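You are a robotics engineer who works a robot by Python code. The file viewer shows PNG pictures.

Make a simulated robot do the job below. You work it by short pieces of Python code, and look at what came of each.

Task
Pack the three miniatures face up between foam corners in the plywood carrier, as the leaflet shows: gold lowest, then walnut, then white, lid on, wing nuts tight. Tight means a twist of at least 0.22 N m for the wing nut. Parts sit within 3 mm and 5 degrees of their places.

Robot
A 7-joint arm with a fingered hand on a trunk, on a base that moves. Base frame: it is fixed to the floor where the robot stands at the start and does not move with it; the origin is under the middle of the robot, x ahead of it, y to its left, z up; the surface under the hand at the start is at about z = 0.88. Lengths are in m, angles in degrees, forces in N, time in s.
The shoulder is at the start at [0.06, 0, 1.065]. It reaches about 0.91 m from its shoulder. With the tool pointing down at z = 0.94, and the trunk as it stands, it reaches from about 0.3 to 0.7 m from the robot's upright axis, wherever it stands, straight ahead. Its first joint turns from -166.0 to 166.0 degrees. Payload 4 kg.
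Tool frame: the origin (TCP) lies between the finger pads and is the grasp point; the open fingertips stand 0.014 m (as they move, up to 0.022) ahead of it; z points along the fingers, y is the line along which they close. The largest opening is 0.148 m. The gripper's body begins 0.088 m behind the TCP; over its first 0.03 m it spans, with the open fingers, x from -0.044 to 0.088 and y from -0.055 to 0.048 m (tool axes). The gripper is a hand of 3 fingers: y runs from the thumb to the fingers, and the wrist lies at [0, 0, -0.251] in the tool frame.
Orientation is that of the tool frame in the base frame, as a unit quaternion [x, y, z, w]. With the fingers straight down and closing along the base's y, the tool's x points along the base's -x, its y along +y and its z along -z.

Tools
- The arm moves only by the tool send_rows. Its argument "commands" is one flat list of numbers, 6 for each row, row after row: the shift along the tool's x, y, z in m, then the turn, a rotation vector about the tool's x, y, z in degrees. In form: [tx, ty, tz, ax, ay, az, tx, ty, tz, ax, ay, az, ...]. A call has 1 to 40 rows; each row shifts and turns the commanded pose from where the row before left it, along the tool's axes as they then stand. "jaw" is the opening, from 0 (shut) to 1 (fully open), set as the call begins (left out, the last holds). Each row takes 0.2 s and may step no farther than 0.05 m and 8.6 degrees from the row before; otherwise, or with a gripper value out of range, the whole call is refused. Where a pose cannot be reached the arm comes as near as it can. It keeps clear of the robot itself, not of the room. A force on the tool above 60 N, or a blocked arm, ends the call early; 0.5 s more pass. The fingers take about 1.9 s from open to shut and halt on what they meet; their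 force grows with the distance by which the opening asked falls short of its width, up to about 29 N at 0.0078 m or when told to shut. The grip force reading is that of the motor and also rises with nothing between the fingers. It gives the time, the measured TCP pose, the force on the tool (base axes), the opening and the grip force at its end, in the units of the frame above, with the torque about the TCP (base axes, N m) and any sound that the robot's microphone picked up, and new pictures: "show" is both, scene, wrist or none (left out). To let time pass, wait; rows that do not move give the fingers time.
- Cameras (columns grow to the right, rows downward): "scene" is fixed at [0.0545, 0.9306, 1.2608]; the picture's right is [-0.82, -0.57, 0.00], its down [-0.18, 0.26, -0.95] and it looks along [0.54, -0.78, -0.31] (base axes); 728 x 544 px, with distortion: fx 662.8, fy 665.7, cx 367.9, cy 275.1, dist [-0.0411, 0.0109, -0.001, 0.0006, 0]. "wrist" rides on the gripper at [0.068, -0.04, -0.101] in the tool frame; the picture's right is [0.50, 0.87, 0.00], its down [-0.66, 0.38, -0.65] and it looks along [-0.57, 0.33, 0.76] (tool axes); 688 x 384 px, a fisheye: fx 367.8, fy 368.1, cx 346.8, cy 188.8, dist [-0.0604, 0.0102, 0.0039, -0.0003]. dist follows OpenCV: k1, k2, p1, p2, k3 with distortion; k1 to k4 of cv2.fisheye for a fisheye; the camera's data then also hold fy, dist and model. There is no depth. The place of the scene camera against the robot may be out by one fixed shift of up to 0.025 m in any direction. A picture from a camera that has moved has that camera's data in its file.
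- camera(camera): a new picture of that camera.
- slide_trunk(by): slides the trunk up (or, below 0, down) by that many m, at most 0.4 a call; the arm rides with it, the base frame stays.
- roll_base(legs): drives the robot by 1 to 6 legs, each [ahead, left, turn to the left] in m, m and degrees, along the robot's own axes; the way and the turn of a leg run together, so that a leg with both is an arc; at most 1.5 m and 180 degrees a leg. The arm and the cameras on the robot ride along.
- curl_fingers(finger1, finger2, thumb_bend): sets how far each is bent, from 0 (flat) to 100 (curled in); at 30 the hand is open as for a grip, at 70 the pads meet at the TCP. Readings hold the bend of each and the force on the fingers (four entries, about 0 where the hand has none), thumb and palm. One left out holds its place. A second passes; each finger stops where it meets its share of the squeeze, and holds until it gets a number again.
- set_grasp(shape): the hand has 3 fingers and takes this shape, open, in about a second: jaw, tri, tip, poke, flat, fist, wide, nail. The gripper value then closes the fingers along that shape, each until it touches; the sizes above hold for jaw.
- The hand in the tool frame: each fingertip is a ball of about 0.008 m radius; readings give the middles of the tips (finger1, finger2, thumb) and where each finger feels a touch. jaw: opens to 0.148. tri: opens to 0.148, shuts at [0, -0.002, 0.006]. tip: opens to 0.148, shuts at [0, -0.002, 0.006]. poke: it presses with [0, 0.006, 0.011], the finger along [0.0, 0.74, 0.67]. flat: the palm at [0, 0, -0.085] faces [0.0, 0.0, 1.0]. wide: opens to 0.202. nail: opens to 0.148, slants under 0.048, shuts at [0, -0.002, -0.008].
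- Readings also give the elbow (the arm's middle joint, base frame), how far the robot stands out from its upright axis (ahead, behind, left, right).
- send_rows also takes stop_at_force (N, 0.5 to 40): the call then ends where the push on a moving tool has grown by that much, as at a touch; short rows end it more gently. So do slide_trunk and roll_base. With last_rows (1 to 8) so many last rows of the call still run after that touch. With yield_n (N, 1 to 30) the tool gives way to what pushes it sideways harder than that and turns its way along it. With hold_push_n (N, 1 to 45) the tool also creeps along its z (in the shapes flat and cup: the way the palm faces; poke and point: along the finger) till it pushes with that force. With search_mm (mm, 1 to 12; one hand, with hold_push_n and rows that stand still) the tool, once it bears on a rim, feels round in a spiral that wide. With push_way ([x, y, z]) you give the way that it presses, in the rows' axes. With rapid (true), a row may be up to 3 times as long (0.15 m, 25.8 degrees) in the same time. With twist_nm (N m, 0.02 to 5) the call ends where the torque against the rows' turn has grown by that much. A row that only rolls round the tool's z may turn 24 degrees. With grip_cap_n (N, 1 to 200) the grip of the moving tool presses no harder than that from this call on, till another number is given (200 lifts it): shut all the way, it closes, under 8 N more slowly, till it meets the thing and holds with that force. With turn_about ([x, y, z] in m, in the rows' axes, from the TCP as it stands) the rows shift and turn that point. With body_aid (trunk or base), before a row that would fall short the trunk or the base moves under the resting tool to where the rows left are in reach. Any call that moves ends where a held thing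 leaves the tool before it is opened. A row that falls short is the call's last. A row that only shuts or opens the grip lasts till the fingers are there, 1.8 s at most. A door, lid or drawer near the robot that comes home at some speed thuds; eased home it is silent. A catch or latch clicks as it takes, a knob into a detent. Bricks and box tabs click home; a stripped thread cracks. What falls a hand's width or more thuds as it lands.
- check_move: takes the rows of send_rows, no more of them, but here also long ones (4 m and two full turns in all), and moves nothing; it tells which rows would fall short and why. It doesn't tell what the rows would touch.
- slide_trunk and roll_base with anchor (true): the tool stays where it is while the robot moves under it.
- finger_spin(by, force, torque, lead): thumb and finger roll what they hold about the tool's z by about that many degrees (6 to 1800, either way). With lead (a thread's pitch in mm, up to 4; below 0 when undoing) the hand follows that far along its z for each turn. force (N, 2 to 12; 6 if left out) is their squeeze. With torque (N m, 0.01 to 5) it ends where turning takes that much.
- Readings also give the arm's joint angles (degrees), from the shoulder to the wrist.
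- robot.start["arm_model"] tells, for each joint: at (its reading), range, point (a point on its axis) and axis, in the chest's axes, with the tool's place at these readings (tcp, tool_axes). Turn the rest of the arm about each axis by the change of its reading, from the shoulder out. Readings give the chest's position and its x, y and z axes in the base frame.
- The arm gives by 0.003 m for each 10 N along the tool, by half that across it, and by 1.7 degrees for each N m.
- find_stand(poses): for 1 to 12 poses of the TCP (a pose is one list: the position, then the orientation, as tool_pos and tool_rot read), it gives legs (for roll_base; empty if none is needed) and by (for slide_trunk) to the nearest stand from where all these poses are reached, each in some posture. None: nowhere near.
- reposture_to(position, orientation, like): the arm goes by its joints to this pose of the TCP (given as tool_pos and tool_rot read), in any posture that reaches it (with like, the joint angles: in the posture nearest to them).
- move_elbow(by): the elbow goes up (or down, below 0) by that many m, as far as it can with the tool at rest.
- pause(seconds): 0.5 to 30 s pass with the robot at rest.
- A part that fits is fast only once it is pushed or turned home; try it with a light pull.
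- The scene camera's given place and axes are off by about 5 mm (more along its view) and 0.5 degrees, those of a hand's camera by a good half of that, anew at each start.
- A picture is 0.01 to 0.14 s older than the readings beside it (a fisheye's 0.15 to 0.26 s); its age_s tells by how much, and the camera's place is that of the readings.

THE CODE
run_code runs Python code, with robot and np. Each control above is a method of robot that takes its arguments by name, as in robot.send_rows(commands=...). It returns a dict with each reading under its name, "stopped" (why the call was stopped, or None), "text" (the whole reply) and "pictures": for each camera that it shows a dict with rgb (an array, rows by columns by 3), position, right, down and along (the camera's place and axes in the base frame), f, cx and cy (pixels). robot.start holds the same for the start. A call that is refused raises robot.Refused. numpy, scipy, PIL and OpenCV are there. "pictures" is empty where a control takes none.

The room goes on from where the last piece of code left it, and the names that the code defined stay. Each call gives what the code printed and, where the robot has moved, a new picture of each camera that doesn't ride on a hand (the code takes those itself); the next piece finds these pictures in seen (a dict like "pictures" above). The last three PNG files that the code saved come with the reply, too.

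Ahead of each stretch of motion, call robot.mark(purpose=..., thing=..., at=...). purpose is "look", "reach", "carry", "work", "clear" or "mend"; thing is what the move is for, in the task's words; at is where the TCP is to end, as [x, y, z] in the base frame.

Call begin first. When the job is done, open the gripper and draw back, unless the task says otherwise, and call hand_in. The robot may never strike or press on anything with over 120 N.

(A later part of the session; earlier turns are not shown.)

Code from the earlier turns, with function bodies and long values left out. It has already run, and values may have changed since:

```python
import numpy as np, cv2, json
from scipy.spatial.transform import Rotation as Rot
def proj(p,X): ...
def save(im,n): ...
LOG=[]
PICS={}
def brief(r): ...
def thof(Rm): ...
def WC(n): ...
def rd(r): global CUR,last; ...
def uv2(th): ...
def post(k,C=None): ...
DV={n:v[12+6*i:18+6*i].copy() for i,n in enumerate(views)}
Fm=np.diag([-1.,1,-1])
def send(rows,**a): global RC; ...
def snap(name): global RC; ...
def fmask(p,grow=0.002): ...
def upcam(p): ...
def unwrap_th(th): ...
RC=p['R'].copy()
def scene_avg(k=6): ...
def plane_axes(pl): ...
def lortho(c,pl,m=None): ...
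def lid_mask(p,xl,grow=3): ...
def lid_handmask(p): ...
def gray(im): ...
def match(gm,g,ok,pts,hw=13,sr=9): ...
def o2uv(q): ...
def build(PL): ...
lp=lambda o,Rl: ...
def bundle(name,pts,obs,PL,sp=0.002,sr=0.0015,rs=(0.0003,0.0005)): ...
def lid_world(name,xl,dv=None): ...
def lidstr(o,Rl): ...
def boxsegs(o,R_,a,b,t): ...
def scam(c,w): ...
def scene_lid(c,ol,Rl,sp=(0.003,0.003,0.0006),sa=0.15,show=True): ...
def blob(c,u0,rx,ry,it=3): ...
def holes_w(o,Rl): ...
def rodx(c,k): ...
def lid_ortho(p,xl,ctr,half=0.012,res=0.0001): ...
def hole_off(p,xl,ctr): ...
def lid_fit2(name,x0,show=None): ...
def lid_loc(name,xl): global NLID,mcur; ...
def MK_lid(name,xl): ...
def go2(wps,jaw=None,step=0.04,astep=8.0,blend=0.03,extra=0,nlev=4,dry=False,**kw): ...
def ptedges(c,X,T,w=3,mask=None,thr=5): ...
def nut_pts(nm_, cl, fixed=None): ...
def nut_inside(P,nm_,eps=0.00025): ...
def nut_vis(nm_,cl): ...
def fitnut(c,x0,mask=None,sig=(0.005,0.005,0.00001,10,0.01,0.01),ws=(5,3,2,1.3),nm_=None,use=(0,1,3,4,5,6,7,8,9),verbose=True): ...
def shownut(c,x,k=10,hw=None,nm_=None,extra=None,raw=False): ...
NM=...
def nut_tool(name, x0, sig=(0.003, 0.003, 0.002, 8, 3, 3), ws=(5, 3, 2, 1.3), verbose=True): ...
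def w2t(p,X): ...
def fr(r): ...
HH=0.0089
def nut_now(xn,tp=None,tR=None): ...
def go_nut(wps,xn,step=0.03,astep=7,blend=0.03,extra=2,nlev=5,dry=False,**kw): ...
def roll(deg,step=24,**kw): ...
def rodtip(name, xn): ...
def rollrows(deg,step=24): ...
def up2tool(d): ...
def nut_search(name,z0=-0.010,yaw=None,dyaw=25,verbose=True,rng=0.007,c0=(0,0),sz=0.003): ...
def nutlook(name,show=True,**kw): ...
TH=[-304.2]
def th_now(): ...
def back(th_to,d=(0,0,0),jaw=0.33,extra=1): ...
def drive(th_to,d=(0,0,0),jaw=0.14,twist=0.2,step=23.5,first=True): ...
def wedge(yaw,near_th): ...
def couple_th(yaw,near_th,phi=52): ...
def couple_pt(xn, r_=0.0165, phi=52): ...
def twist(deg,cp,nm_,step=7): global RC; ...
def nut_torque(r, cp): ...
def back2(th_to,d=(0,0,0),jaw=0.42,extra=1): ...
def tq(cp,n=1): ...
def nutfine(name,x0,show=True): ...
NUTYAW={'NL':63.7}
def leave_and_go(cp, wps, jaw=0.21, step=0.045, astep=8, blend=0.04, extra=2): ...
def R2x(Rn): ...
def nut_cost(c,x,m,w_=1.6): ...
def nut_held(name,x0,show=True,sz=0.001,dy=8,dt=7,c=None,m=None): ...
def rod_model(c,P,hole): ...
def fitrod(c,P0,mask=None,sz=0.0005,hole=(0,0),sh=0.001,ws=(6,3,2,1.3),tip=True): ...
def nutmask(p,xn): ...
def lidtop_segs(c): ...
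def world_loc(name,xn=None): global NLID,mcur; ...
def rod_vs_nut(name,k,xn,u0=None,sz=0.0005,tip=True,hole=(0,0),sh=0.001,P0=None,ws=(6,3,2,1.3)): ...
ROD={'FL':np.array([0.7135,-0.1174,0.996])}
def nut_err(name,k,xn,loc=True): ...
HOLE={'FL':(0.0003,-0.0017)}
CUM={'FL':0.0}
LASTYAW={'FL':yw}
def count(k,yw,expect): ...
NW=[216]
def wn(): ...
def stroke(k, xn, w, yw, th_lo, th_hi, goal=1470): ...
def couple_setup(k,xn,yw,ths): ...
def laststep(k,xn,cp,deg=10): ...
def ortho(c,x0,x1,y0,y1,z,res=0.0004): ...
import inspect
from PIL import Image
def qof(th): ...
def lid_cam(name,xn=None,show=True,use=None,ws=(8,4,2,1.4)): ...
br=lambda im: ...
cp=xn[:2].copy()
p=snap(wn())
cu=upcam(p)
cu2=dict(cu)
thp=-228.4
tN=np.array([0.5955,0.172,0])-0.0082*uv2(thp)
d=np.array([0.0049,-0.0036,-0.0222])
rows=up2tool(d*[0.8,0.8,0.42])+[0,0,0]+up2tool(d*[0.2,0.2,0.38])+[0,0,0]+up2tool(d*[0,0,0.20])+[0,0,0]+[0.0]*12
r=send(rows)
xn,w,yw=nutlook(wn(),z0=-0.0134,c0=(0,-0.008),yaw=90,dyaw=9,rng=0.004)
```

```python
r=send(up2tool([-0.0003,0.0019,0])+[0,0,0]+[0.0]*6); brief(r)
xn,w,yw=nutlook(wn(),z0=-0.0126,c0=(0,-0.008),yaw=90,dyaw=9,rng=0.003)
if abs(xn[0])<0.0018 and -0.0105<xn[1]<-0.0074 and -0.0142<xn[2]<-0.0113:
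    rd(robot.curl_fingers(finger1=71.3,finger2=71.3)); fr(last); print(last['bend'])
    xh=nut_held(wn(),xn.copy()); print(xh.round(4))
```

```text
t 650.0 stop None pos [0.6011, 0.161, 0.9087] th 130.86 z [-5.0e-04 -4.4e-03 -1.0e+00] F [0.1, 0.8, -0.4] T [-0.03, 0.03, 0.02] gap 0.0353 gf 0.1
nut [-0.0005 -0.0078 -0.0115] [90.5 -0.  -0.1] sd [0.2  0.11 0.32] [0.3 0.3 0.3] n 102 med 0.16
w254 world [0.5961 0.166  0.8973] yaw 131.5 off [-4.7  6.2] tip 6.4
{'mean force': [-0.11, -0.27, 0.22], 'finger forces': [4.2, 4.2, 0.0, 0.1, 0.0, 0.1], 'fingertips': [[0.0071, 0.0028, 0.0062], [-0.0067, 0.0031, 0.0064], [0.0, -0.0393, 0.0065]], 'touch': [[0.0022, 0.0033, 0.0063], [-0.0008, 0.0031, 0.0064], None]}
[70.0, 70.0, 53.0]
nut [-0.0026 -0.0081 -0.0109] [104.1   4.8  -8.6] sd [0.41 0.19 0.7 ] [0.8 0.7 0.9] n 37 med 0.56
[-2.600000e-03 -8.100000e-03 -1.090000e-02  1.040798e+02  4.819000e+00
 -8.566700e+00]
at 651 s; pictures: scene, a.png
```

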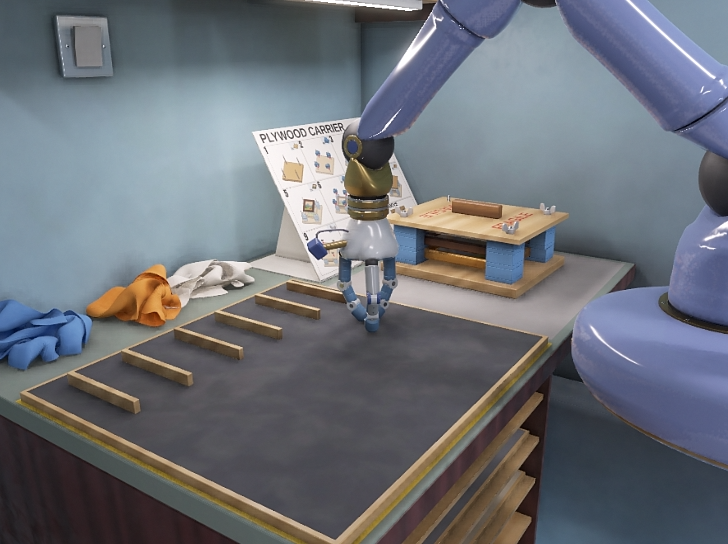

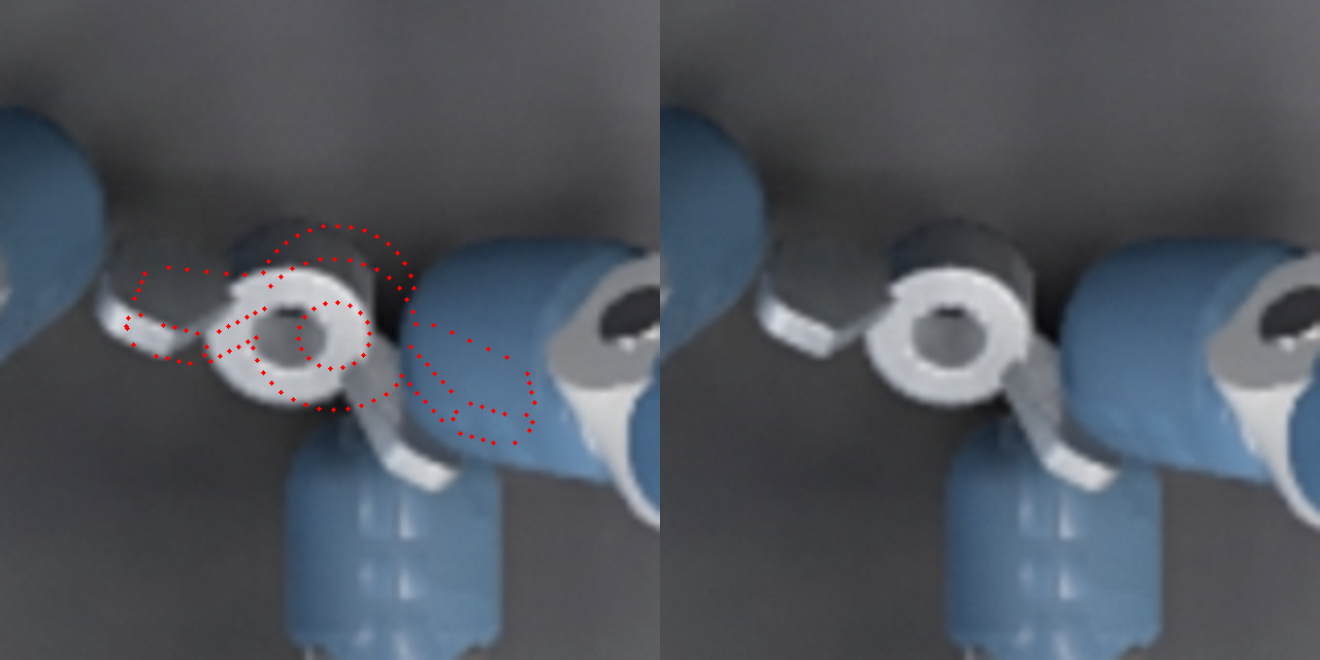

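```python
nm='w%d'%NW[0]; xh=nut_held(nm,np.array([0,-0.0108,-0.012,88,0,0.])); print(xh.round(4))
P=post('FR'); print(P)
for dy in (0,-0.03,-0.06):
    # the same as the rod lying that much farther left
    for z in(1.004,1.036):
        ps=[[P[0]+0.008*np.cos(a),P[1]-dy+0.008*np.sin(a),z]+qof(th) for th,a in((-50,0),(-120,-0.5),(-200,-0.5),(-280,0),(-360,-0.5))]
        print(dy,z,robot.find_stand(poses=ps)['text'].replace('\n',' '))
print(last['text'])
```

```text
nut [-0.0007 -0.0116 -0.0104] [87.2 -0.3  0.3] sd [0.26 0.12 0.43] [0.5 0.4 0.5] n 84 med 0.17
[-7.00000e-04 -1.16000e-02 -1.04000e-02  8.71937e+01 -2.69100e-01
  3.12700e-01]
[ 0.71157435 -0.29382902  0.        ]
0 1.004 legs: [[0.525, -0.9, 0.0], [0.0, 0.0, 30.0]] by: 0.0
0 1.036 legs: [[0.6, -0.9, 0.0], [0.0, 0.0, 30.0]] by: 0.0
-0.03 1.004 legs: [[0.075, -0.075, 0.0]] by: 0.0
-0.03 1.036 legs: [[0.075, -0.075, 0.0]] by: 0.0
-0.06 1.004 legs: [[0.075, -0.075, 0.0]] by: 0.0
-0.06 1.036 legs: [[0.075, -0.075, 0.0]] by: 0.0
time_s: 651.2
tool_pos: [0.6011, 0.1611, 0.9088]
tool_rot: [0.937, 0.349, -0.001, 0.003]
ft_force: [0.4, -0.5, 0.3]
mean force: [-0.11, -0.27, 0.22]
wrist_torque: [-0.01, -0.03, 0.0]
finger_gap: 0.0282
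gripper_force: 4.0
shape: fingers
bend: [70.0, 70.0, 53.0]
finger forces: [4.2, 4.2, 0.0, 0.1, 0.0, 0.1]
fingertips: [[0.0071, 0.0028, 0.0062], [-0.0067, 0.0031, 0.0064], [0.0, -0.0393, 0.0065]]
touch: [[0.0022, 0.0033, 0.0063], [-0.0008, 0.0031, 0.0064], -]
joint angles: [-27.0, 41.3, -19.3, 100.1, 18.6, 41.8, 47.2]
elbow: [0.3594, 0.158, 1.3778]
trunk travel left (down, up): [-0.583, 0.007]
robot x, y, heading: [0.0698, 0.0574, -0.3]
stands out: [0.581, 0.324, 0.329, 0.318]
chest position: [0.0717, 0.0571, 1.1472]
chest axes: [[1.0, -0.0018, -0.0001], [0.0018, 1.0, -0.0001], [0.0001, 0.0001, 1.0]]
at 651 s; pictures: scene, a.png
```

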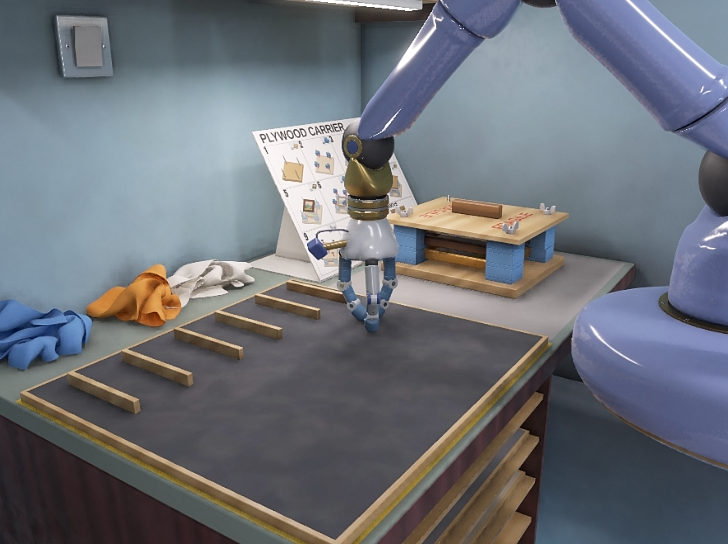

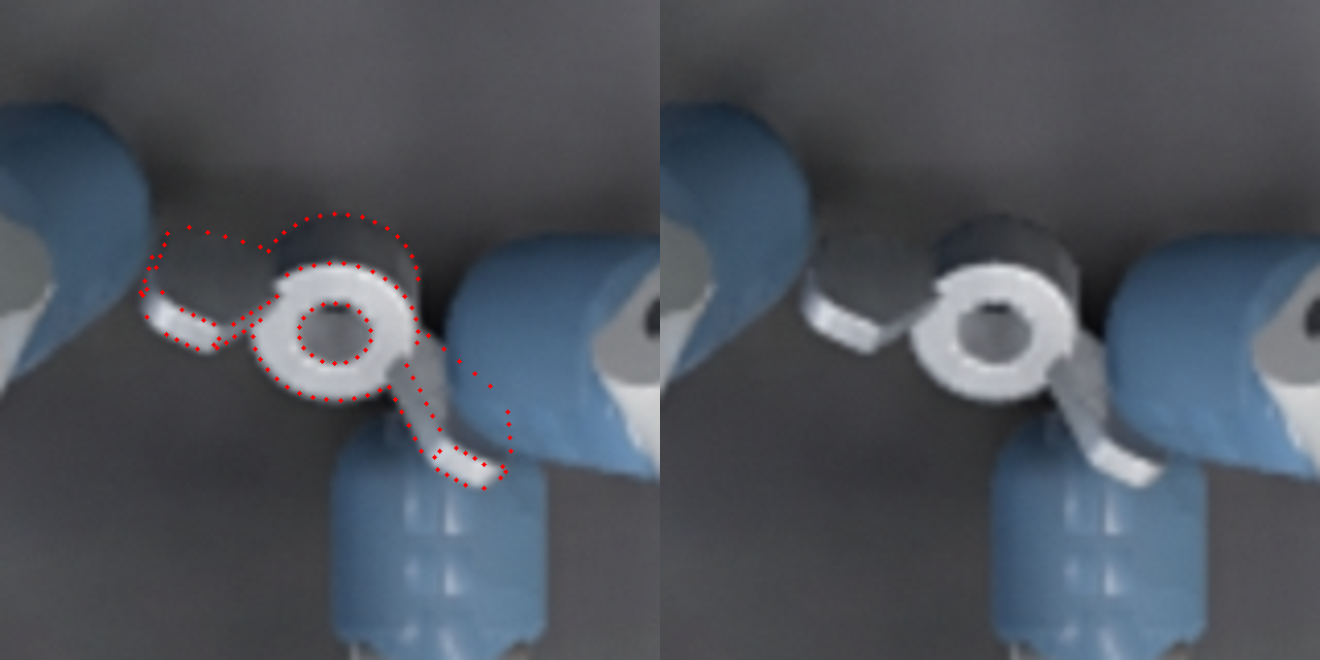

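```python
print(NM)
for i,l in enumerate(LOG):
    if 'tool_pos' in l and l['tool_pos'][0]>0.68 and l['tool_pos'][1]<-0.26:
        print(i,l['time_s'],l['tool_pos'],round(thof(Rot.from_quat(l['tool_rot']).as_matrix())),l['joint angles'],l['robot x, y, heading'],l['chest position'][2])
print(robot.start['arm_model'])
```

```text
[ 7.53408910e-03  3.27601511e-03  1.46953212e-03  6.13561433e-03
  8.67983685e-11  1.10222805e-02  9.93438366e-03  1.60175265e-02
  1.01947338e-02  1.81565106e-02  8.09164014e-03  1.79756515e-02
 -1.62215269e-03  7.44020539e-03 -5.89815075e-03  7.48817578e-03
  8.90409428e-03]
17 40.5 [0.7043, -0.2886, 1.0346] 134 [17.9, 66.1, -36.5, 30.1, 33.0, 89.2, 11.1] [0.0712, -0.0019, 0.2] 1.1501
18 44.2 [0.705, -0.2887, 0.9656] 133 [15.2, 67.3, -35.2, 41.0, 32.9, 78.2, 9.3] [0.0712, -0.0019, 0.2] 1.1506
19 46.4 [0.7043, -0.2889, 0.9212] 133 [15.3, 70.6, -34.0, 42.5, 33.3, 73.4, 8.7] [0.0712, -0.0019, 0.2] 1.1507
20 47.5 [0.7041, -0.2889, 0.9209] 133 [15.4, 70.7, -33.8, 42.3, 33.2, 73.7, 8.8] [0.0712, -0.0019, 0.2] 1.1506
21 48.1 [0.7052, -0.2895, 0.9211] 133 [15.6, 71.0, -33.8, 41.5, 33.2, 74.0, 9.0] [0.0712, -0.0019, 0.2] 1.1506
22 49.5 [0.7055, -0.2894, 0.9211] 133 [15.6, 70.9, -33.8, 41.6, 33.2, 73.9, 9.0] [0.0712, -0.0019, 0.2] 1.1506
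79 185.7 [0.707, -0.2911, 1.0338] 134 [18.5, 66.4, -35.5, 28.9, 32.2, 89.3, 11.4] [0.0712, -0.0019, 0.2] 1.1493
80 187.3 [0.7091, -0.286, 1.0212] 134 [17.3, 66.0, -35.3, 32.3, 31.9, 86.7, 10.9] [0.0712, -0.0019, 0.2] 1.1492
81 188.4 [0.7085, -0.29, 1.0208] 134 [17.8, 66.5, -35.0, 31.5, 31.8, 86.9, 10.5] [0.0712, -0.0019, 0.2] 1.1492
82 192.3 [0.7058, -0.289, 0.948] 134 [15.8, 68.7, -33.5, 40.8, 31.9, 76.5, 8.1] [0.0712, -0.0019, 0.2] 1.1503
83 193.3 [0.7082, -0.2901, 0.947] 135 [16.2, 69.2, -33.3, 39.7, 31.9, 76.9, 7.9] [0.0712, -0.0019, 0.2] 1.1503
84 194.9 [0.7083, -0.2901, 0.9469] 135 [16.2, 69.2, -33.3, 39.6, 31.9, 77.0, 7.9] [0.0712, -0.0019, 0.2] 1.1503
138 318.3 [0.7079, -0.288, 1.0338] 136 [20.3, 64.9, -24.3, 29.3, 21.6, 87.9, 11.9] [0.0702, -0.0019, -0.1] 1.1495
139 319.2 [0.707, -0.2889, 1.0256] 136 [20.0, 64.6, -24.3, 31.5, 21.6, 86.2, 11.4] [0.0702, -0.0019, -0.1] 1.1495
140 322.3 [0.7066, -0.2891, 0.9724] 136 [19.1, 66.0, -23.5, 38.4, 21.7, 78.3, 10.1] [0.0702, -0.0019, -0.1] 1.1495
141 323.0 [0.7069, -0.2893, 0.9724] 136 [19.3, 66.4, -23.5, 37.6, 21.7, 78.7, 10.2] [0.0702, -0.0019, -0.1] 1.1495
142 325.2 [0.7069, -0.2893, 0.9724] 136 [19.1, 66.1, -23.5, 38.3, 21.6, 78.3, 10.1] [0.0702, -0.0019, -0.1] 1.1495
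143 326.9 [0.7066, -0.2873, 1.0289] 136 [20.8, 64.9, -23.2, 30.1, 21.3, 87.2, 11.6] [0.0702, -0.0019, -0.1] 1.1495
{'at': [-17.04, 9.06, -24.27, 80.39, 3.69, 91.31, -96.9], 'range': [[-164.0, 164.0], [-84.0, 118.0], [-147.0, 147.0], [2.0, 147.0], [-164.0, 164.0], [-115.0, 115.0], [-172.0, 172.0]], 'point': [[0.06, -0.0001, -0.1617], [0.06, -0.0001, 0.0002], [0.0752, 0.0046, 0.0999], [0.1465, 0.0107, 0.3274], [0.2486, 0.0008, 0.3662], [0.4669, -0.0255, 0.3713], [0.4669, -0.0255, 0.3013]], 'axis': [[0.0, 0.0001, -1.0], [-0.2931, 0.9561, 0.0001], [0.1506, 0.0461, 0.9875], [0.1209, 0.9906, -0.0647], [0.9926, -0.1196, 0.0232], [0.1196, 0.9928, -0.0003], [0.0003, -0.0004, -1.0]], 'slides': [False, False, False, False, False, False, False], 'tcp': [0.467, -0.0256, 0.1206], 'tool_axes': [[-1.0, -0.0005, -0.0003], [-0.0005, 1.0, -0.0004], [0.0003, -0.0004, -1.0]]}
at 651 s; pictures: none, as the robot has not moved
```

```python
k='FR'; P=post(k)
robot.mark(purpose='carry',thing='fourth wing nut',at=[float(P[0]-0.002),float(P[1]+0.011),1.012])
o,_=nut_now(xh); print(o); th=th_now(); print(th)
r=go_nut([(o[0],o[1],o[2]+0.010,130.9),(o[0],o[1]-0.012,o[2]+0.030,135)],xh,step=0.012,blend=0.008,extra=1,dry=True)
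print(thof(RC),unwrap_th(thof(RC))); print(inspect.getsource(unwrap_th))
```

```text
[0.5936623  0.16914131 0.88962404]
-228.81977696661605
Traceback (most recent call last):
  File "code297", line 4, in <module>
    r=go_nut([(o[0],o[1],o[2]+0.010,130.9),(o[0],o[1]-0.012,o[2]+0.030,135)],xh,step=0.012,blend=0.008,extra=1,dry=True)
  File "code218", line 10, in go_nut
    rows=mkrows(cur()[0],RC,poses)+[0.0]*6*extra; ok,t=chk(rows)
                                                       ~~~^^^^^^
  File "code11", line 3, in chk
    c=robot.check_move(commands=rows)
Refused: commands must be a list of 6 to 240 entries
at 651 s; pictures: none, as the robot has not moved
```

```python
print(unwrap_th(thof(RC)))
th=unwrap_th(thof(RC))
r=go_nut([(o[0],o[1],o[2]+0.010,th),(o[0],o[1]-0.012,o[2]+0.030,th+4)],xh,step=0.012,blend=0.008,extra=1)
fr(r); xh=nut_held(wn(),xh.copy()); print(xh.round(4))
```

```text
-228.81977696661605
t 652.3 stop None pos [0.5994, 0.1492, 0.9408] th 135.18 z [-6.0e-04 -8.9e-03 -1.0e+00] F [-0.5, -1.0, 0.5] T [-0.01, 0.01, 0.0] gap 0.0292 gf 5.9
{'mean force': None, 'finger forces': [6.1, 6.0, 0.1, 0.0, 0.1, 0.0], 'fingertips': [[0.0081, 0.0042, 0.0056], [-0.0064, 0.0041, 0.0062], [0.0, -0.0393, 0.0065]], 'touch': [[0.0016, 0.0036, 0.0061], [-0.001, 0.004, 0.0062], None]}
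nut [-0.0001 -0.0105 -0.0128] [88.4  1.3  0.1] sd [0.26 0.12 0.42] [0.5 0.5 0.4] n 83 med 0.14
[-1.00000e-04 -1.05000e-02 -1.28000e-02  8.84149e+01  1.30950e+00
  8.36000e-02]
at 652 s; pictures: scene, a.png
```

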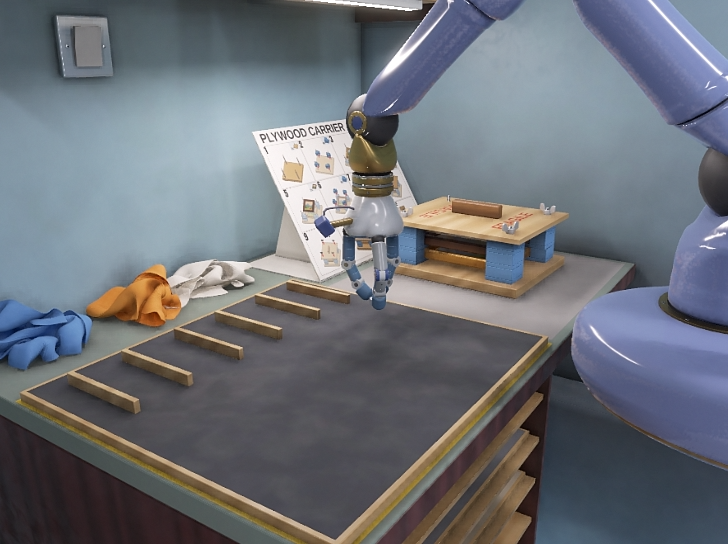

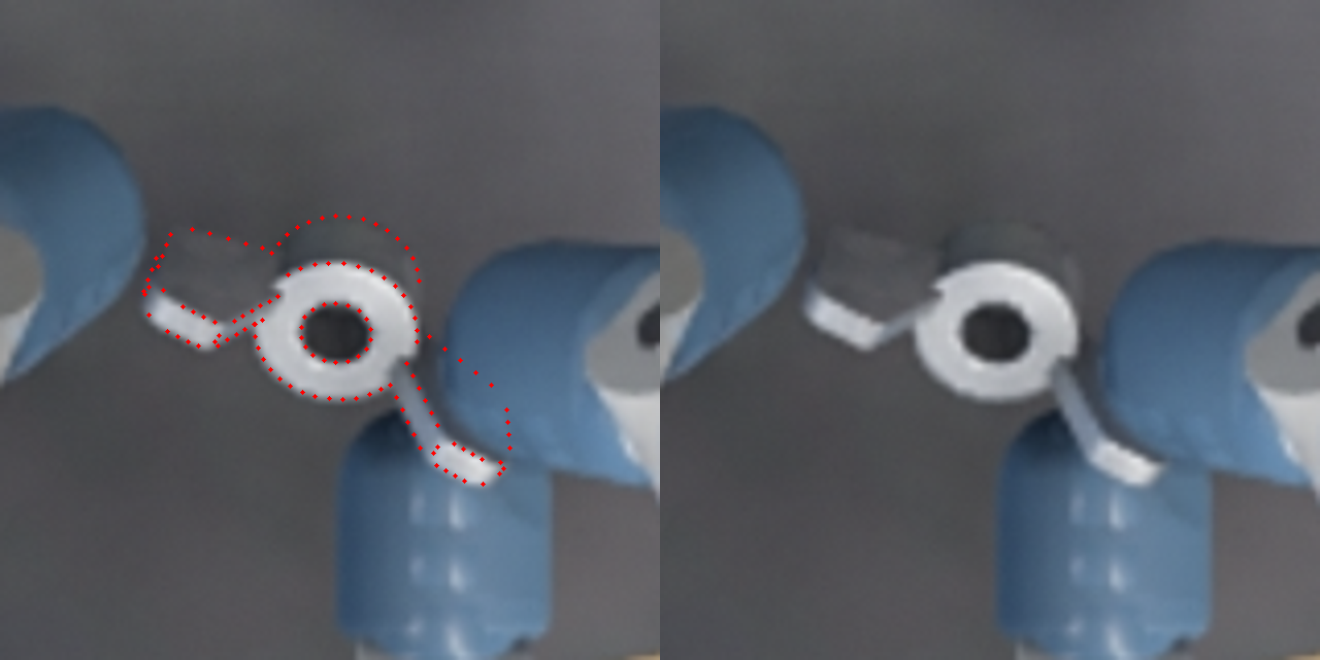

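```python
r=rd(robot.roll_base(legs=[[0.0,-0.059,0.0]])); brief(r); fr(r); print(r['robot x, y, heading'])
nm=wn(); p=snap(nm); RC=p['R'].copy(); th_now()
xh=nut_held(nm,xh.copy()); print(xh.round(4),TH)
WP=[(0.615,0.01,1.022,-196),(0.700,-0.20,1.026,-112),(P[0],P[1]+0.006,1.020,-88),(P[0],P[1],1.008,-85)]
go_nut(WP,xh,step=0.035,blend=0.03,extra=2,dry=True)
```

```text
t 653.4 stop None pos [0.5995, 0.0933, 0.9398] th 135.18 z [-0.0025 -0.0097 -0.9999] F [-0.8, -0.7, -0.7] T [0.0, -0.03, 0.01] gap 0.0292 gf 6.0
{'mean force': None, 'finger forces': [6.0, 6.1, 0.0, 0.0, 0.1, 0.0], 'fingertips': [[0.0081, 0.0042, 0.0056], [-0.0064, 0.0041, 0.0062], [0.0, -0.0393, 0.0065]], 'touch': [[0.0017, 0.0042, 0.0065], [-0.0005, 0.0035, 0.0052], None]}
[0.0717, 0.0012, -0.1]
nut [-0.0001 -0.0105 -0.0129] [88.1  2.1  1.5] sd [0.25 0.12 0.44] [0.5 0.4 0.5] n 82 med 0.20
[-1.00000e-04 -1.05000e-02 -1.29000e-02  8.81428e+01  2.08540e+00
  1.46460e+00] [np.float64(-224.90340734676704)]
23 every row is in reach
fingertips at the last pose, as now bent (base frame): [[0.703, -0.281, 1.023], [0.718, -0.28, 1.023], [0.715, -0.323, 1.025]]
[[-6.000e-03  1.200e-02 -1.500e-02  3.810e-01 -3.330e-01 -4.195e+00]
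 [-1.200e-02  1.800e-02 -2.500e-02  3.250e-01 -3.860e-01 -6.992e+00]
 [-1.400e-02  1.600e-02 -2.500e-02  3.370e-01 -3.240e-01 -6.995e+00]
 [-1.600e-02  1.400e-02 -2.400e-02  3.420e-01 -2.610e-01 -6.997e+00]
 [-1.500e-02  1.200e-02 -1.200e-02  3.390e-01 -1.970e-01 -7.000e+00]
 [-1.500e-02  1.000e-02 -4.000e-03 -1.790e-01 -2.550e-01 -6.989e+00]
 [-1.500e-02  9.000e-03 -0.000e+00 -1.790e-01 -2.550e-01 -6.989e+00]
 [-1.600e-02  7.000e-03 -0.000e+00 -1.790e-01 -2.550e-01 -6.989e+00]]
at 653 s; pictures: scene, a.png
```

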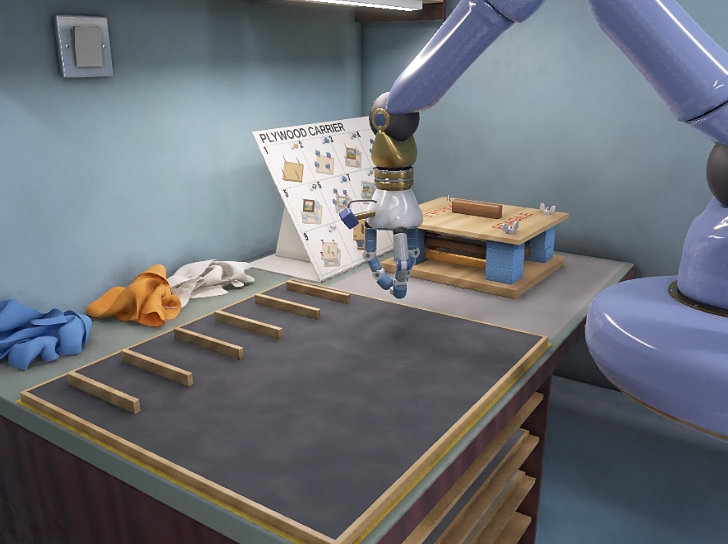

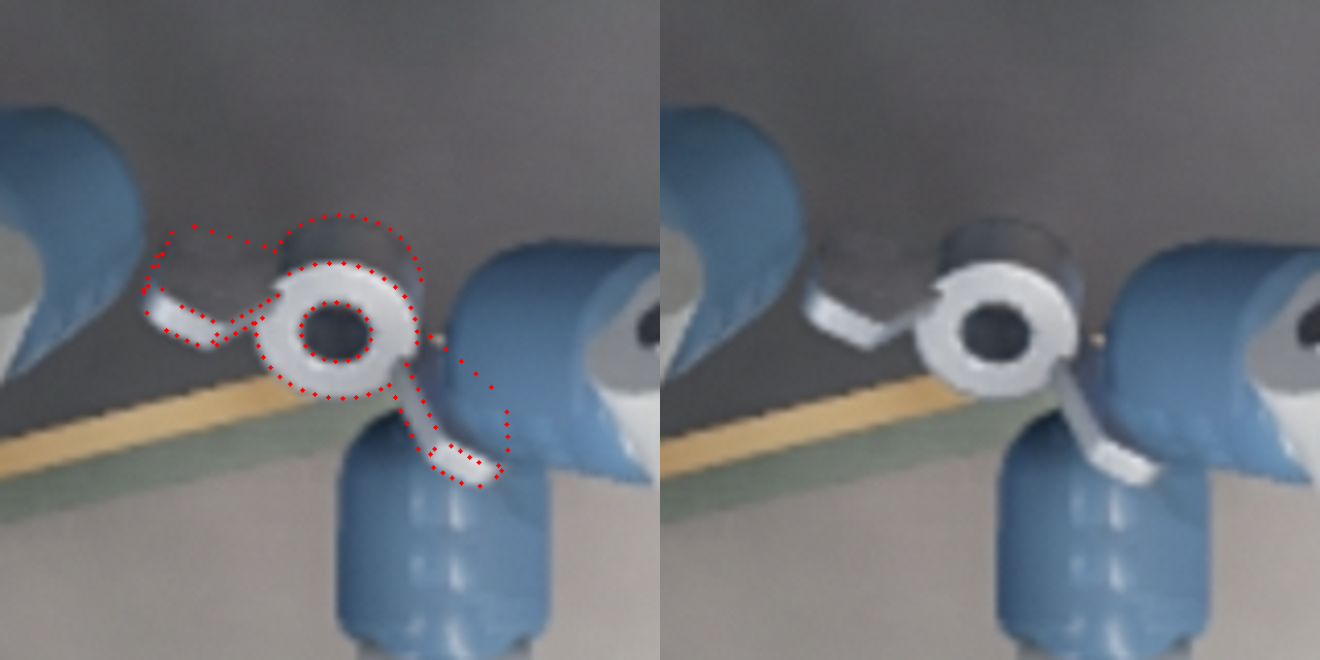

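```python
r=go_nut(WP,xh,step=0.035,blend=0.03,extra=2)
fr(r); print(r['joint angles'],r['elbow'])
nm=wn(); xh_=nut_held(nm,xh.copy(),show=False); print(xh_.round(4))
lid_cam(nm,xh_,show=True,ws=(5,3,2,1.4,1.2),use=(0,1,2,3,5,7))
c=WC(nm); print(proj(c,(P+[0,0,0.9955])[None]),proj(c,(P+[0,0,0.9824])[None]))
save(np.hstack([shownut(upcam(PICS[nm]),xh_,hw=55),shownut(upcam(PICS[nm]),xh_,hw=55,raw=True)]),'a.png')
```

```text
t 658.1 stop None pos [0.7086, -0.284, 1.0324] th -84.87 z [ 0.0276 -0.0348 -0.999 ] F [-0.3, 0.8, 0.8] T [-0.02, 0.02, -0.01] gap 0.0288 gf 5.7
{'mean force': [0.73, -0.07, -0.67], 'finger forces': [6.0, 6.0, 0.1, 0.0, 0.0, 0.0], 'fingertips': [[0.0081, 0.0042, 0.0056], [-0.0064, 0.0041, 0.0062], [0.0, -0.0393, 0.0065]], 'touch': [[0.0022, 0.0041, 0.0052], [-0.0008, 0.0038, 0.0062], None]}
[27.8, 59.0, 6.1, 38.9, -6.5, 80.0, -118.9] [0.4068, -0.1412, 1.2904]
nut [ 0.0003 -0.01   -0.0145] [89.   6.  -0.6] sd [0.26 0.11 0.48] [0.4 0.3 0.4] n 103 med 0.31
[ 3.00000e-04 -1.00000e-02 -1.45000e-02  8.90264e+01  5.95820e+00
 -5.64400e-01]
dv [ 2.03 -0.92 -2.24] [ 0.2   0.15 -0.4 ] sd [0.63 0.15 0.18] [(0, 30, -0.0, 0.58), (1, 16, 0.02, 0.2), (3, 39, -0.04, 0.43), (4, 31, 0.2, 0.25), (5, 30, 0.15, 0.21)]
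[[337.65625435 118.97760524]] [[339.51857002 105.00465083]]
at 658 s; pictures: scene, b.png, a.png
```

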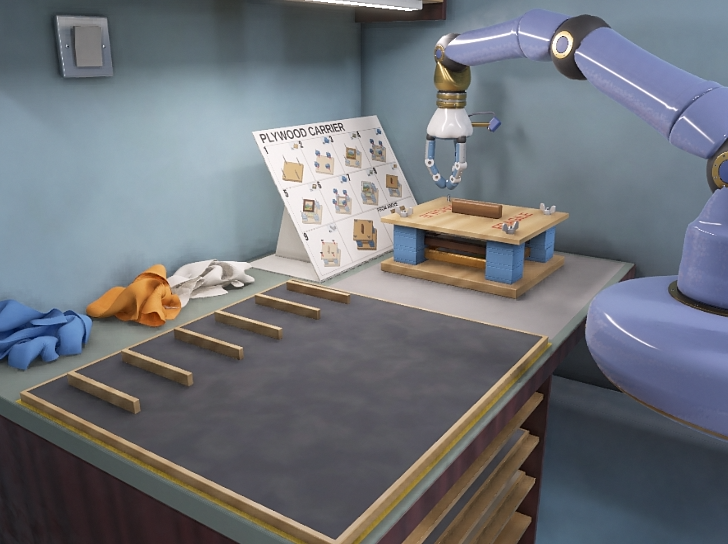

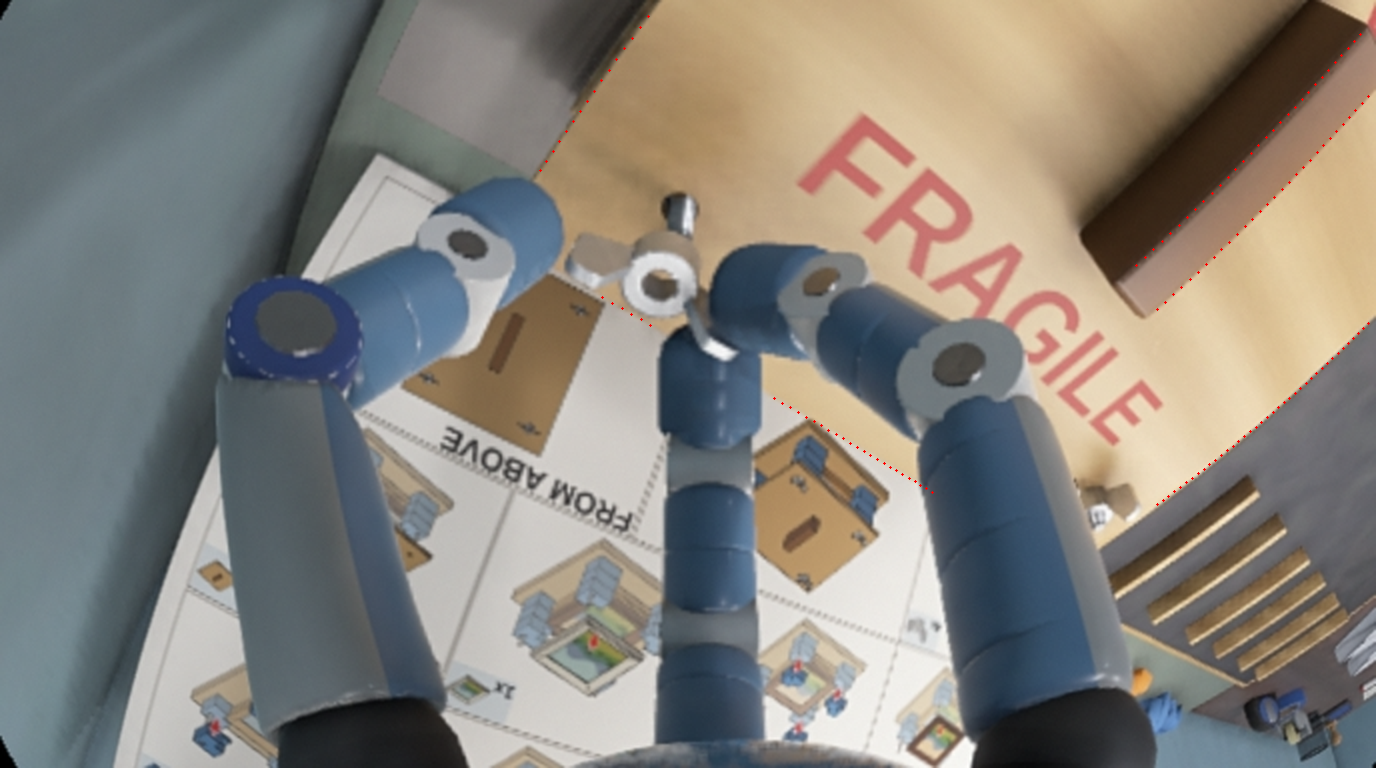

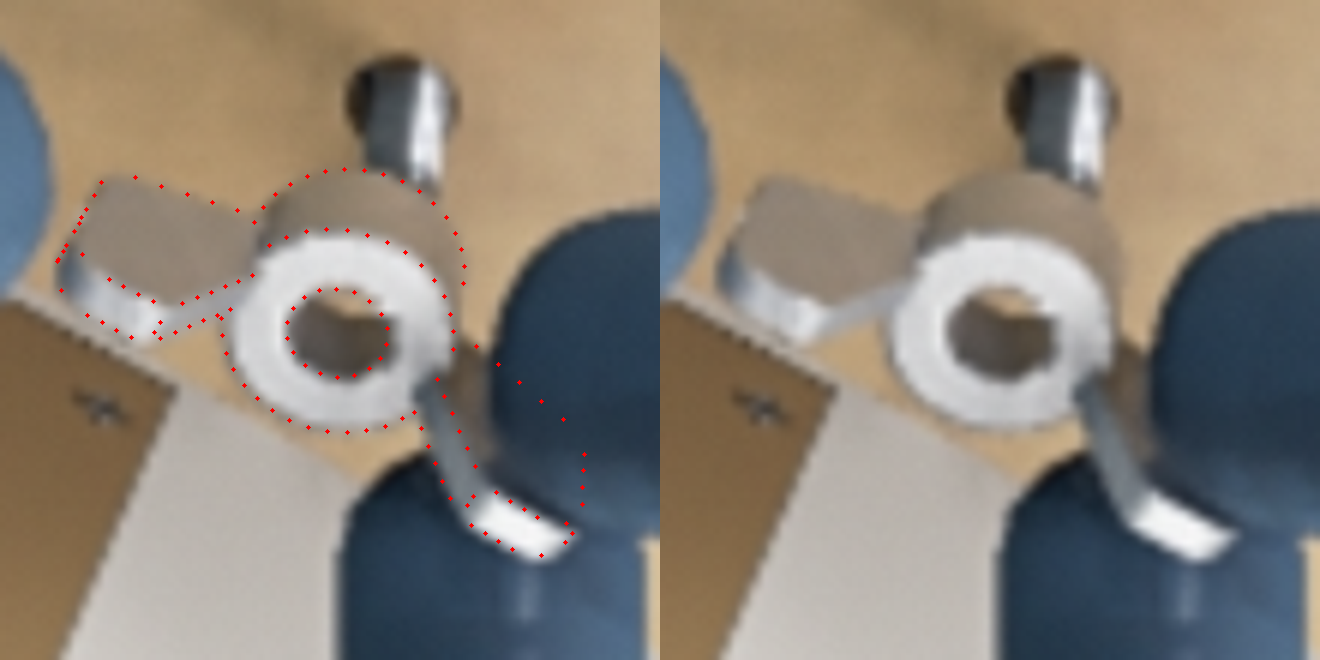

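```python
p=PICS[nm]; cu=upcam(p); m=fmask(p,grow=-0.0005); cam=np.array(cu['position'])
for z in (-0.0125,-0.0135,-0.0145):
    x0=xh_.copy(); dd=(xh_[:3]-cam); x0[:3]=cam+dd*(z-cam[2])/dd[2]
    x_=fitnut(cu,x0,m,sig=(0.003,0.003,0.00005,10,10,10),ws=(1.8,1.3),use=tuple(range(10)),verbose=False)
    print(z,(x_[:3]*1e3).round(2),x_[3:].round(1),round(nut_cost(cu,x_,m),2))
    if z==-0.0135: xa=x_
dl=DV[nm].copy()
x,d,Rn=rod_vs_nut(nm,'FR',xa,tip=False,ws=(6,4,3,2,1.3))
world_loc(nm,xa)
x,d,Rn=rod_vs_nut(nm,'FR',xa,tip=False,ws=(6,4,3,2,1.3))
nb0='w%d'%(NW[0]-1); cb=upcam(PICS[nb0]); save(np.hstack([shownut(cb,xa,hw=55,raw=True),shownut(cu,xa,hw=55,raw=True)]),'b.png')
```

```text
-0.0125 [ -0.7  -10.42 -12.5 ] [88.1  5.5 -1.4] 62.95
-0.0135 [ -0.21 -10.23 -13.5 ] [88.5  5.7 -0.9] 62.87
-0.0145 [  0.3  -10.03 -14.5 ] [89.   6.  -0.5] 62.25
rod [ 0.7115 -0.2934  0.9953] hole [-0.25 -1.17] n [ 0 14 12] sd [0.79 0.44 0.49 0.77 0.43]
nut bottom [ 0.7118 -0.2958  1.0074] axis [-0.033 -0.068  0.997] rod - nut (mm) [ -0.29   2.39 -12.04]
dv [-0.   -1.21  0.81] [ 0.183 -0.026 -0.022] sd [0.34 0.34 0.33] n 41 458
rod [ 0.7116 -0.2949  0.9955] hole [-0.66  1.16] n [ 0  7 12] sd [0.89 0.49 0.49 0.86 0.48]
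nut bottom [ 0.7099 -0.2956  1.0106] axis [-0.036 -0.068  0.997] rod - nut (mm) [  1.69   0.72 -15.19]
at 658 s; pictures: a.png, b.png
```

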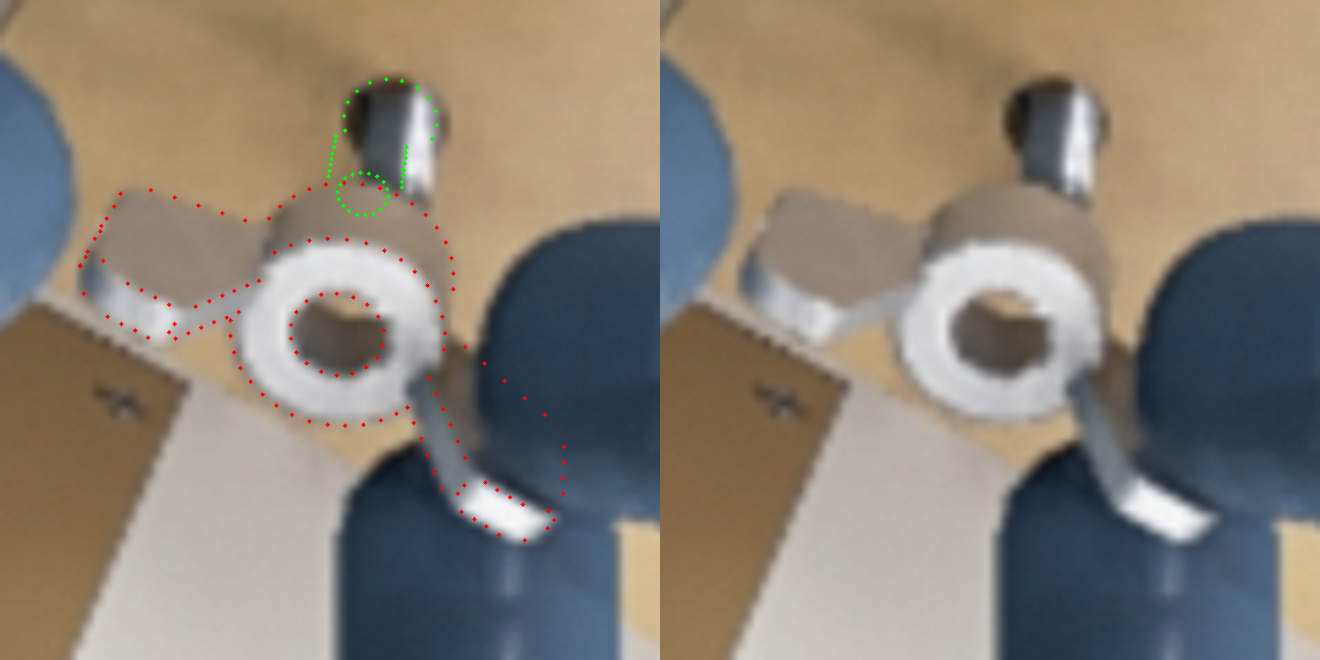

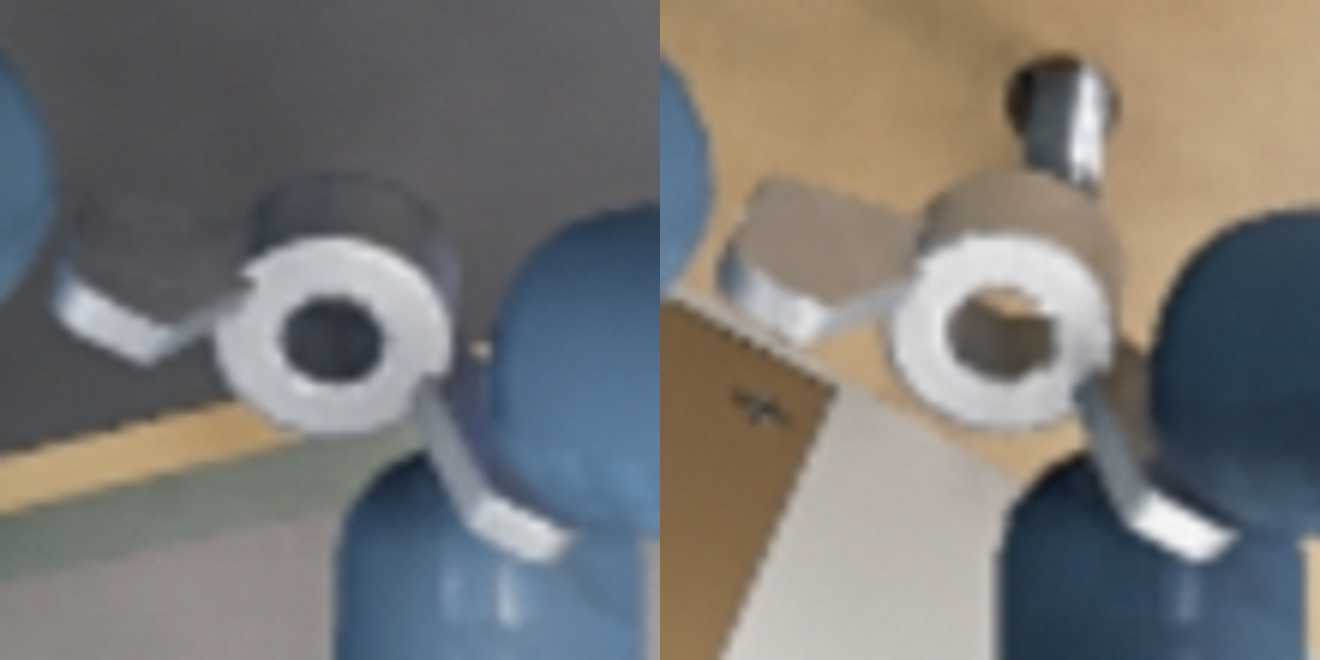

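```python
dleaf=DV[nm].copy()
sc=scene_avg(10)
box=(425,160,475,210); K_=20
im=np.array(Image.fromarray(sc['rgb']).crop(box).resize((50*K_,50*K_),Image.BICUBIC)); raw=im.copy()
def dot(X,col,r=2):
    for q in proj(sc,np.atleast_2d(X)): cv2.circle(im,(int((q[0]-box[0]+0.5)*K_),int((q[1]-box[1]+0.5)*K_)),r,col,-1)
for a,b in lidtop_segs(None)[:8]: dot(np.linspace(a,b,150),(255,255,0),1)
Pr=post('FR'); dv_=Pr-sc['position']; dv_[2]=0; dv_/=np.linalg.norm(dv_); l=np.cross([0,0,1.],dv_)
for s_ in(-1,1): dot([Pr+s_*0.003*l+[0,0,z] for z in np.arange(0.9824,0.9956,0.001)],(255,255,0))
for dv,col in((dl,(255,0,0)),(dleaf,(0,255,0))):
    for t in last['fingertips']:
        q=Fm@np.array(t); q[2]-=0.0044
        o,_=lid_world(nm,np.r_[q,0,0,0],dv); v=o-sc['position']; v/=np.linalg.norm(v); e1=np.cross(v,[0,0,1.]); e1/=np.linalg.norm(e1); e2=np.cross(v,e1)
        dot([o+0.008*(np.cos(a)*e1+np.sin(a)*e2) for a in np.radians(np.arange(0,181,15))],col)
save(im,'a.png')
```

```text
at 658 s; pictures: a.png
```

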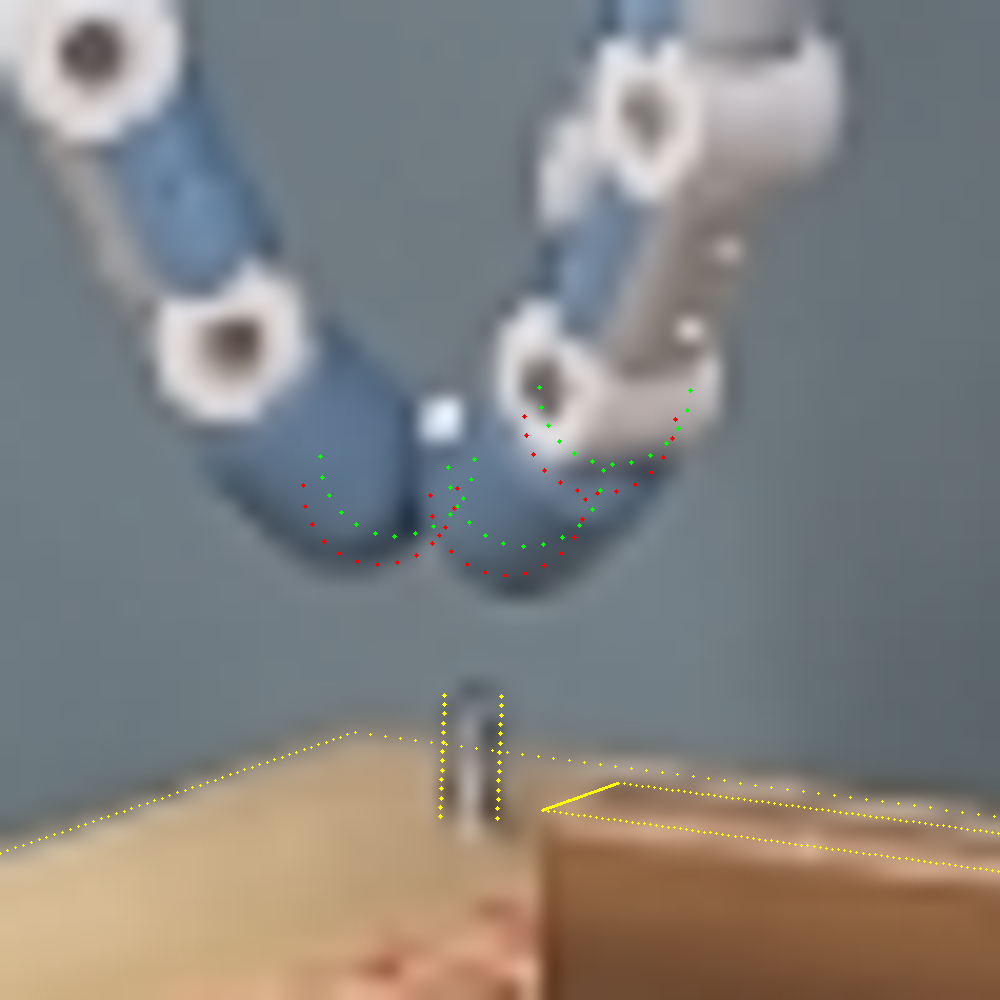

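```python
xh=xa.copy(); xh[4]+=0.5; DV[nm]=dl.copy()
ROD['FR']=np.array([0.7114,-0.2938,0.9956]); HOLE['FR']=(0.0001,-0.0008)
o,Rn=lid_world(nm,xh,DV[nm]); nb=o-Rn[:,2]*HH; d=ROD['FR']-nb; print(nb,d,Rn[:,2])
o0,_=nut_now(xh); tgt=o0+d+[0,0,0.0045]
r=go_nut([(tgt[0],tgt[1],tgt[2],-85)],xh,step=0.003,extra=2,nlev=3); fr(r)
nm=wn(); x_=nut_held(nm,xh.copy(),show=False,dy=3,dt=3,sz=0.0004); xh=0.7*x_+0.3*xh
lid_cam(nm,xh,show=True,ws=(5,3,2,1.4,1.2),use=(0,1,2,3,5,7))
_,d=nut_err(nm,'FR',xh,loc=False)
```

```text
[ 0.7117752  -0.29568977  1.00739041] [-0.0003752   0.00188977 -0.01179041] [-0.03253192 -0.07708981  0.99649327]
t 659.3 stop None pos [0.71, -0.2808, 1.0228] th -85.36 z [-0.0078 -0.1042 -0.9945] F [-0.4, 0.4, -0.8] T [0.0, -0.01, 0.0] gap 0.0288 gf 6.8
{'mean force': [0.55, 0.13, 0.17], 'finger forces': [6.1, 6.1, 0.0, 0.1, 0.0, 0.0], 'fingertips': [[0.0081, 0.0042, 0.0056], [-0.0064, 0.0041, 0.0062], [0.0, -0.0393, 0.0065]], 'touch': [[0.002, 0.0044, 0.0056], [-0.0012, 0.0033, 0.0061], None]}
nut [ 0.0002 -0.0098 -0.0143] [90.2  8.   0.5] sd [0.18 0.08 0.32] [0.4 0.5 0.4] n 98 med 0.41
dv [-0.54 -1.99 -2.63] [ 0.2  -0.37 -0.27] sd [0.59 0.17 0.15] [(0, 33, 0.06, 0.44), (1, 16, 0.0, 0.26), (3, 30, -0.1, 0.3), (4, 29, 0.19, 0.12), (5, 26, 0.29, 0.08)]
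nut [ 0.0005 -0.0097 -0.015 ] [90.6  8.1  0.8] sd [0.2  0.09 0.35] [0.4 0.4 0.4] n 99 med 0.40
nut bottom [ 0.7118 -0.2926  0.999 ] axis [ 0.019 -0.032  0.999] rod - nut (mm) [-0.36 -1.24 -3.36]
at 659 s; pictures: scene, b.png, a.png
```

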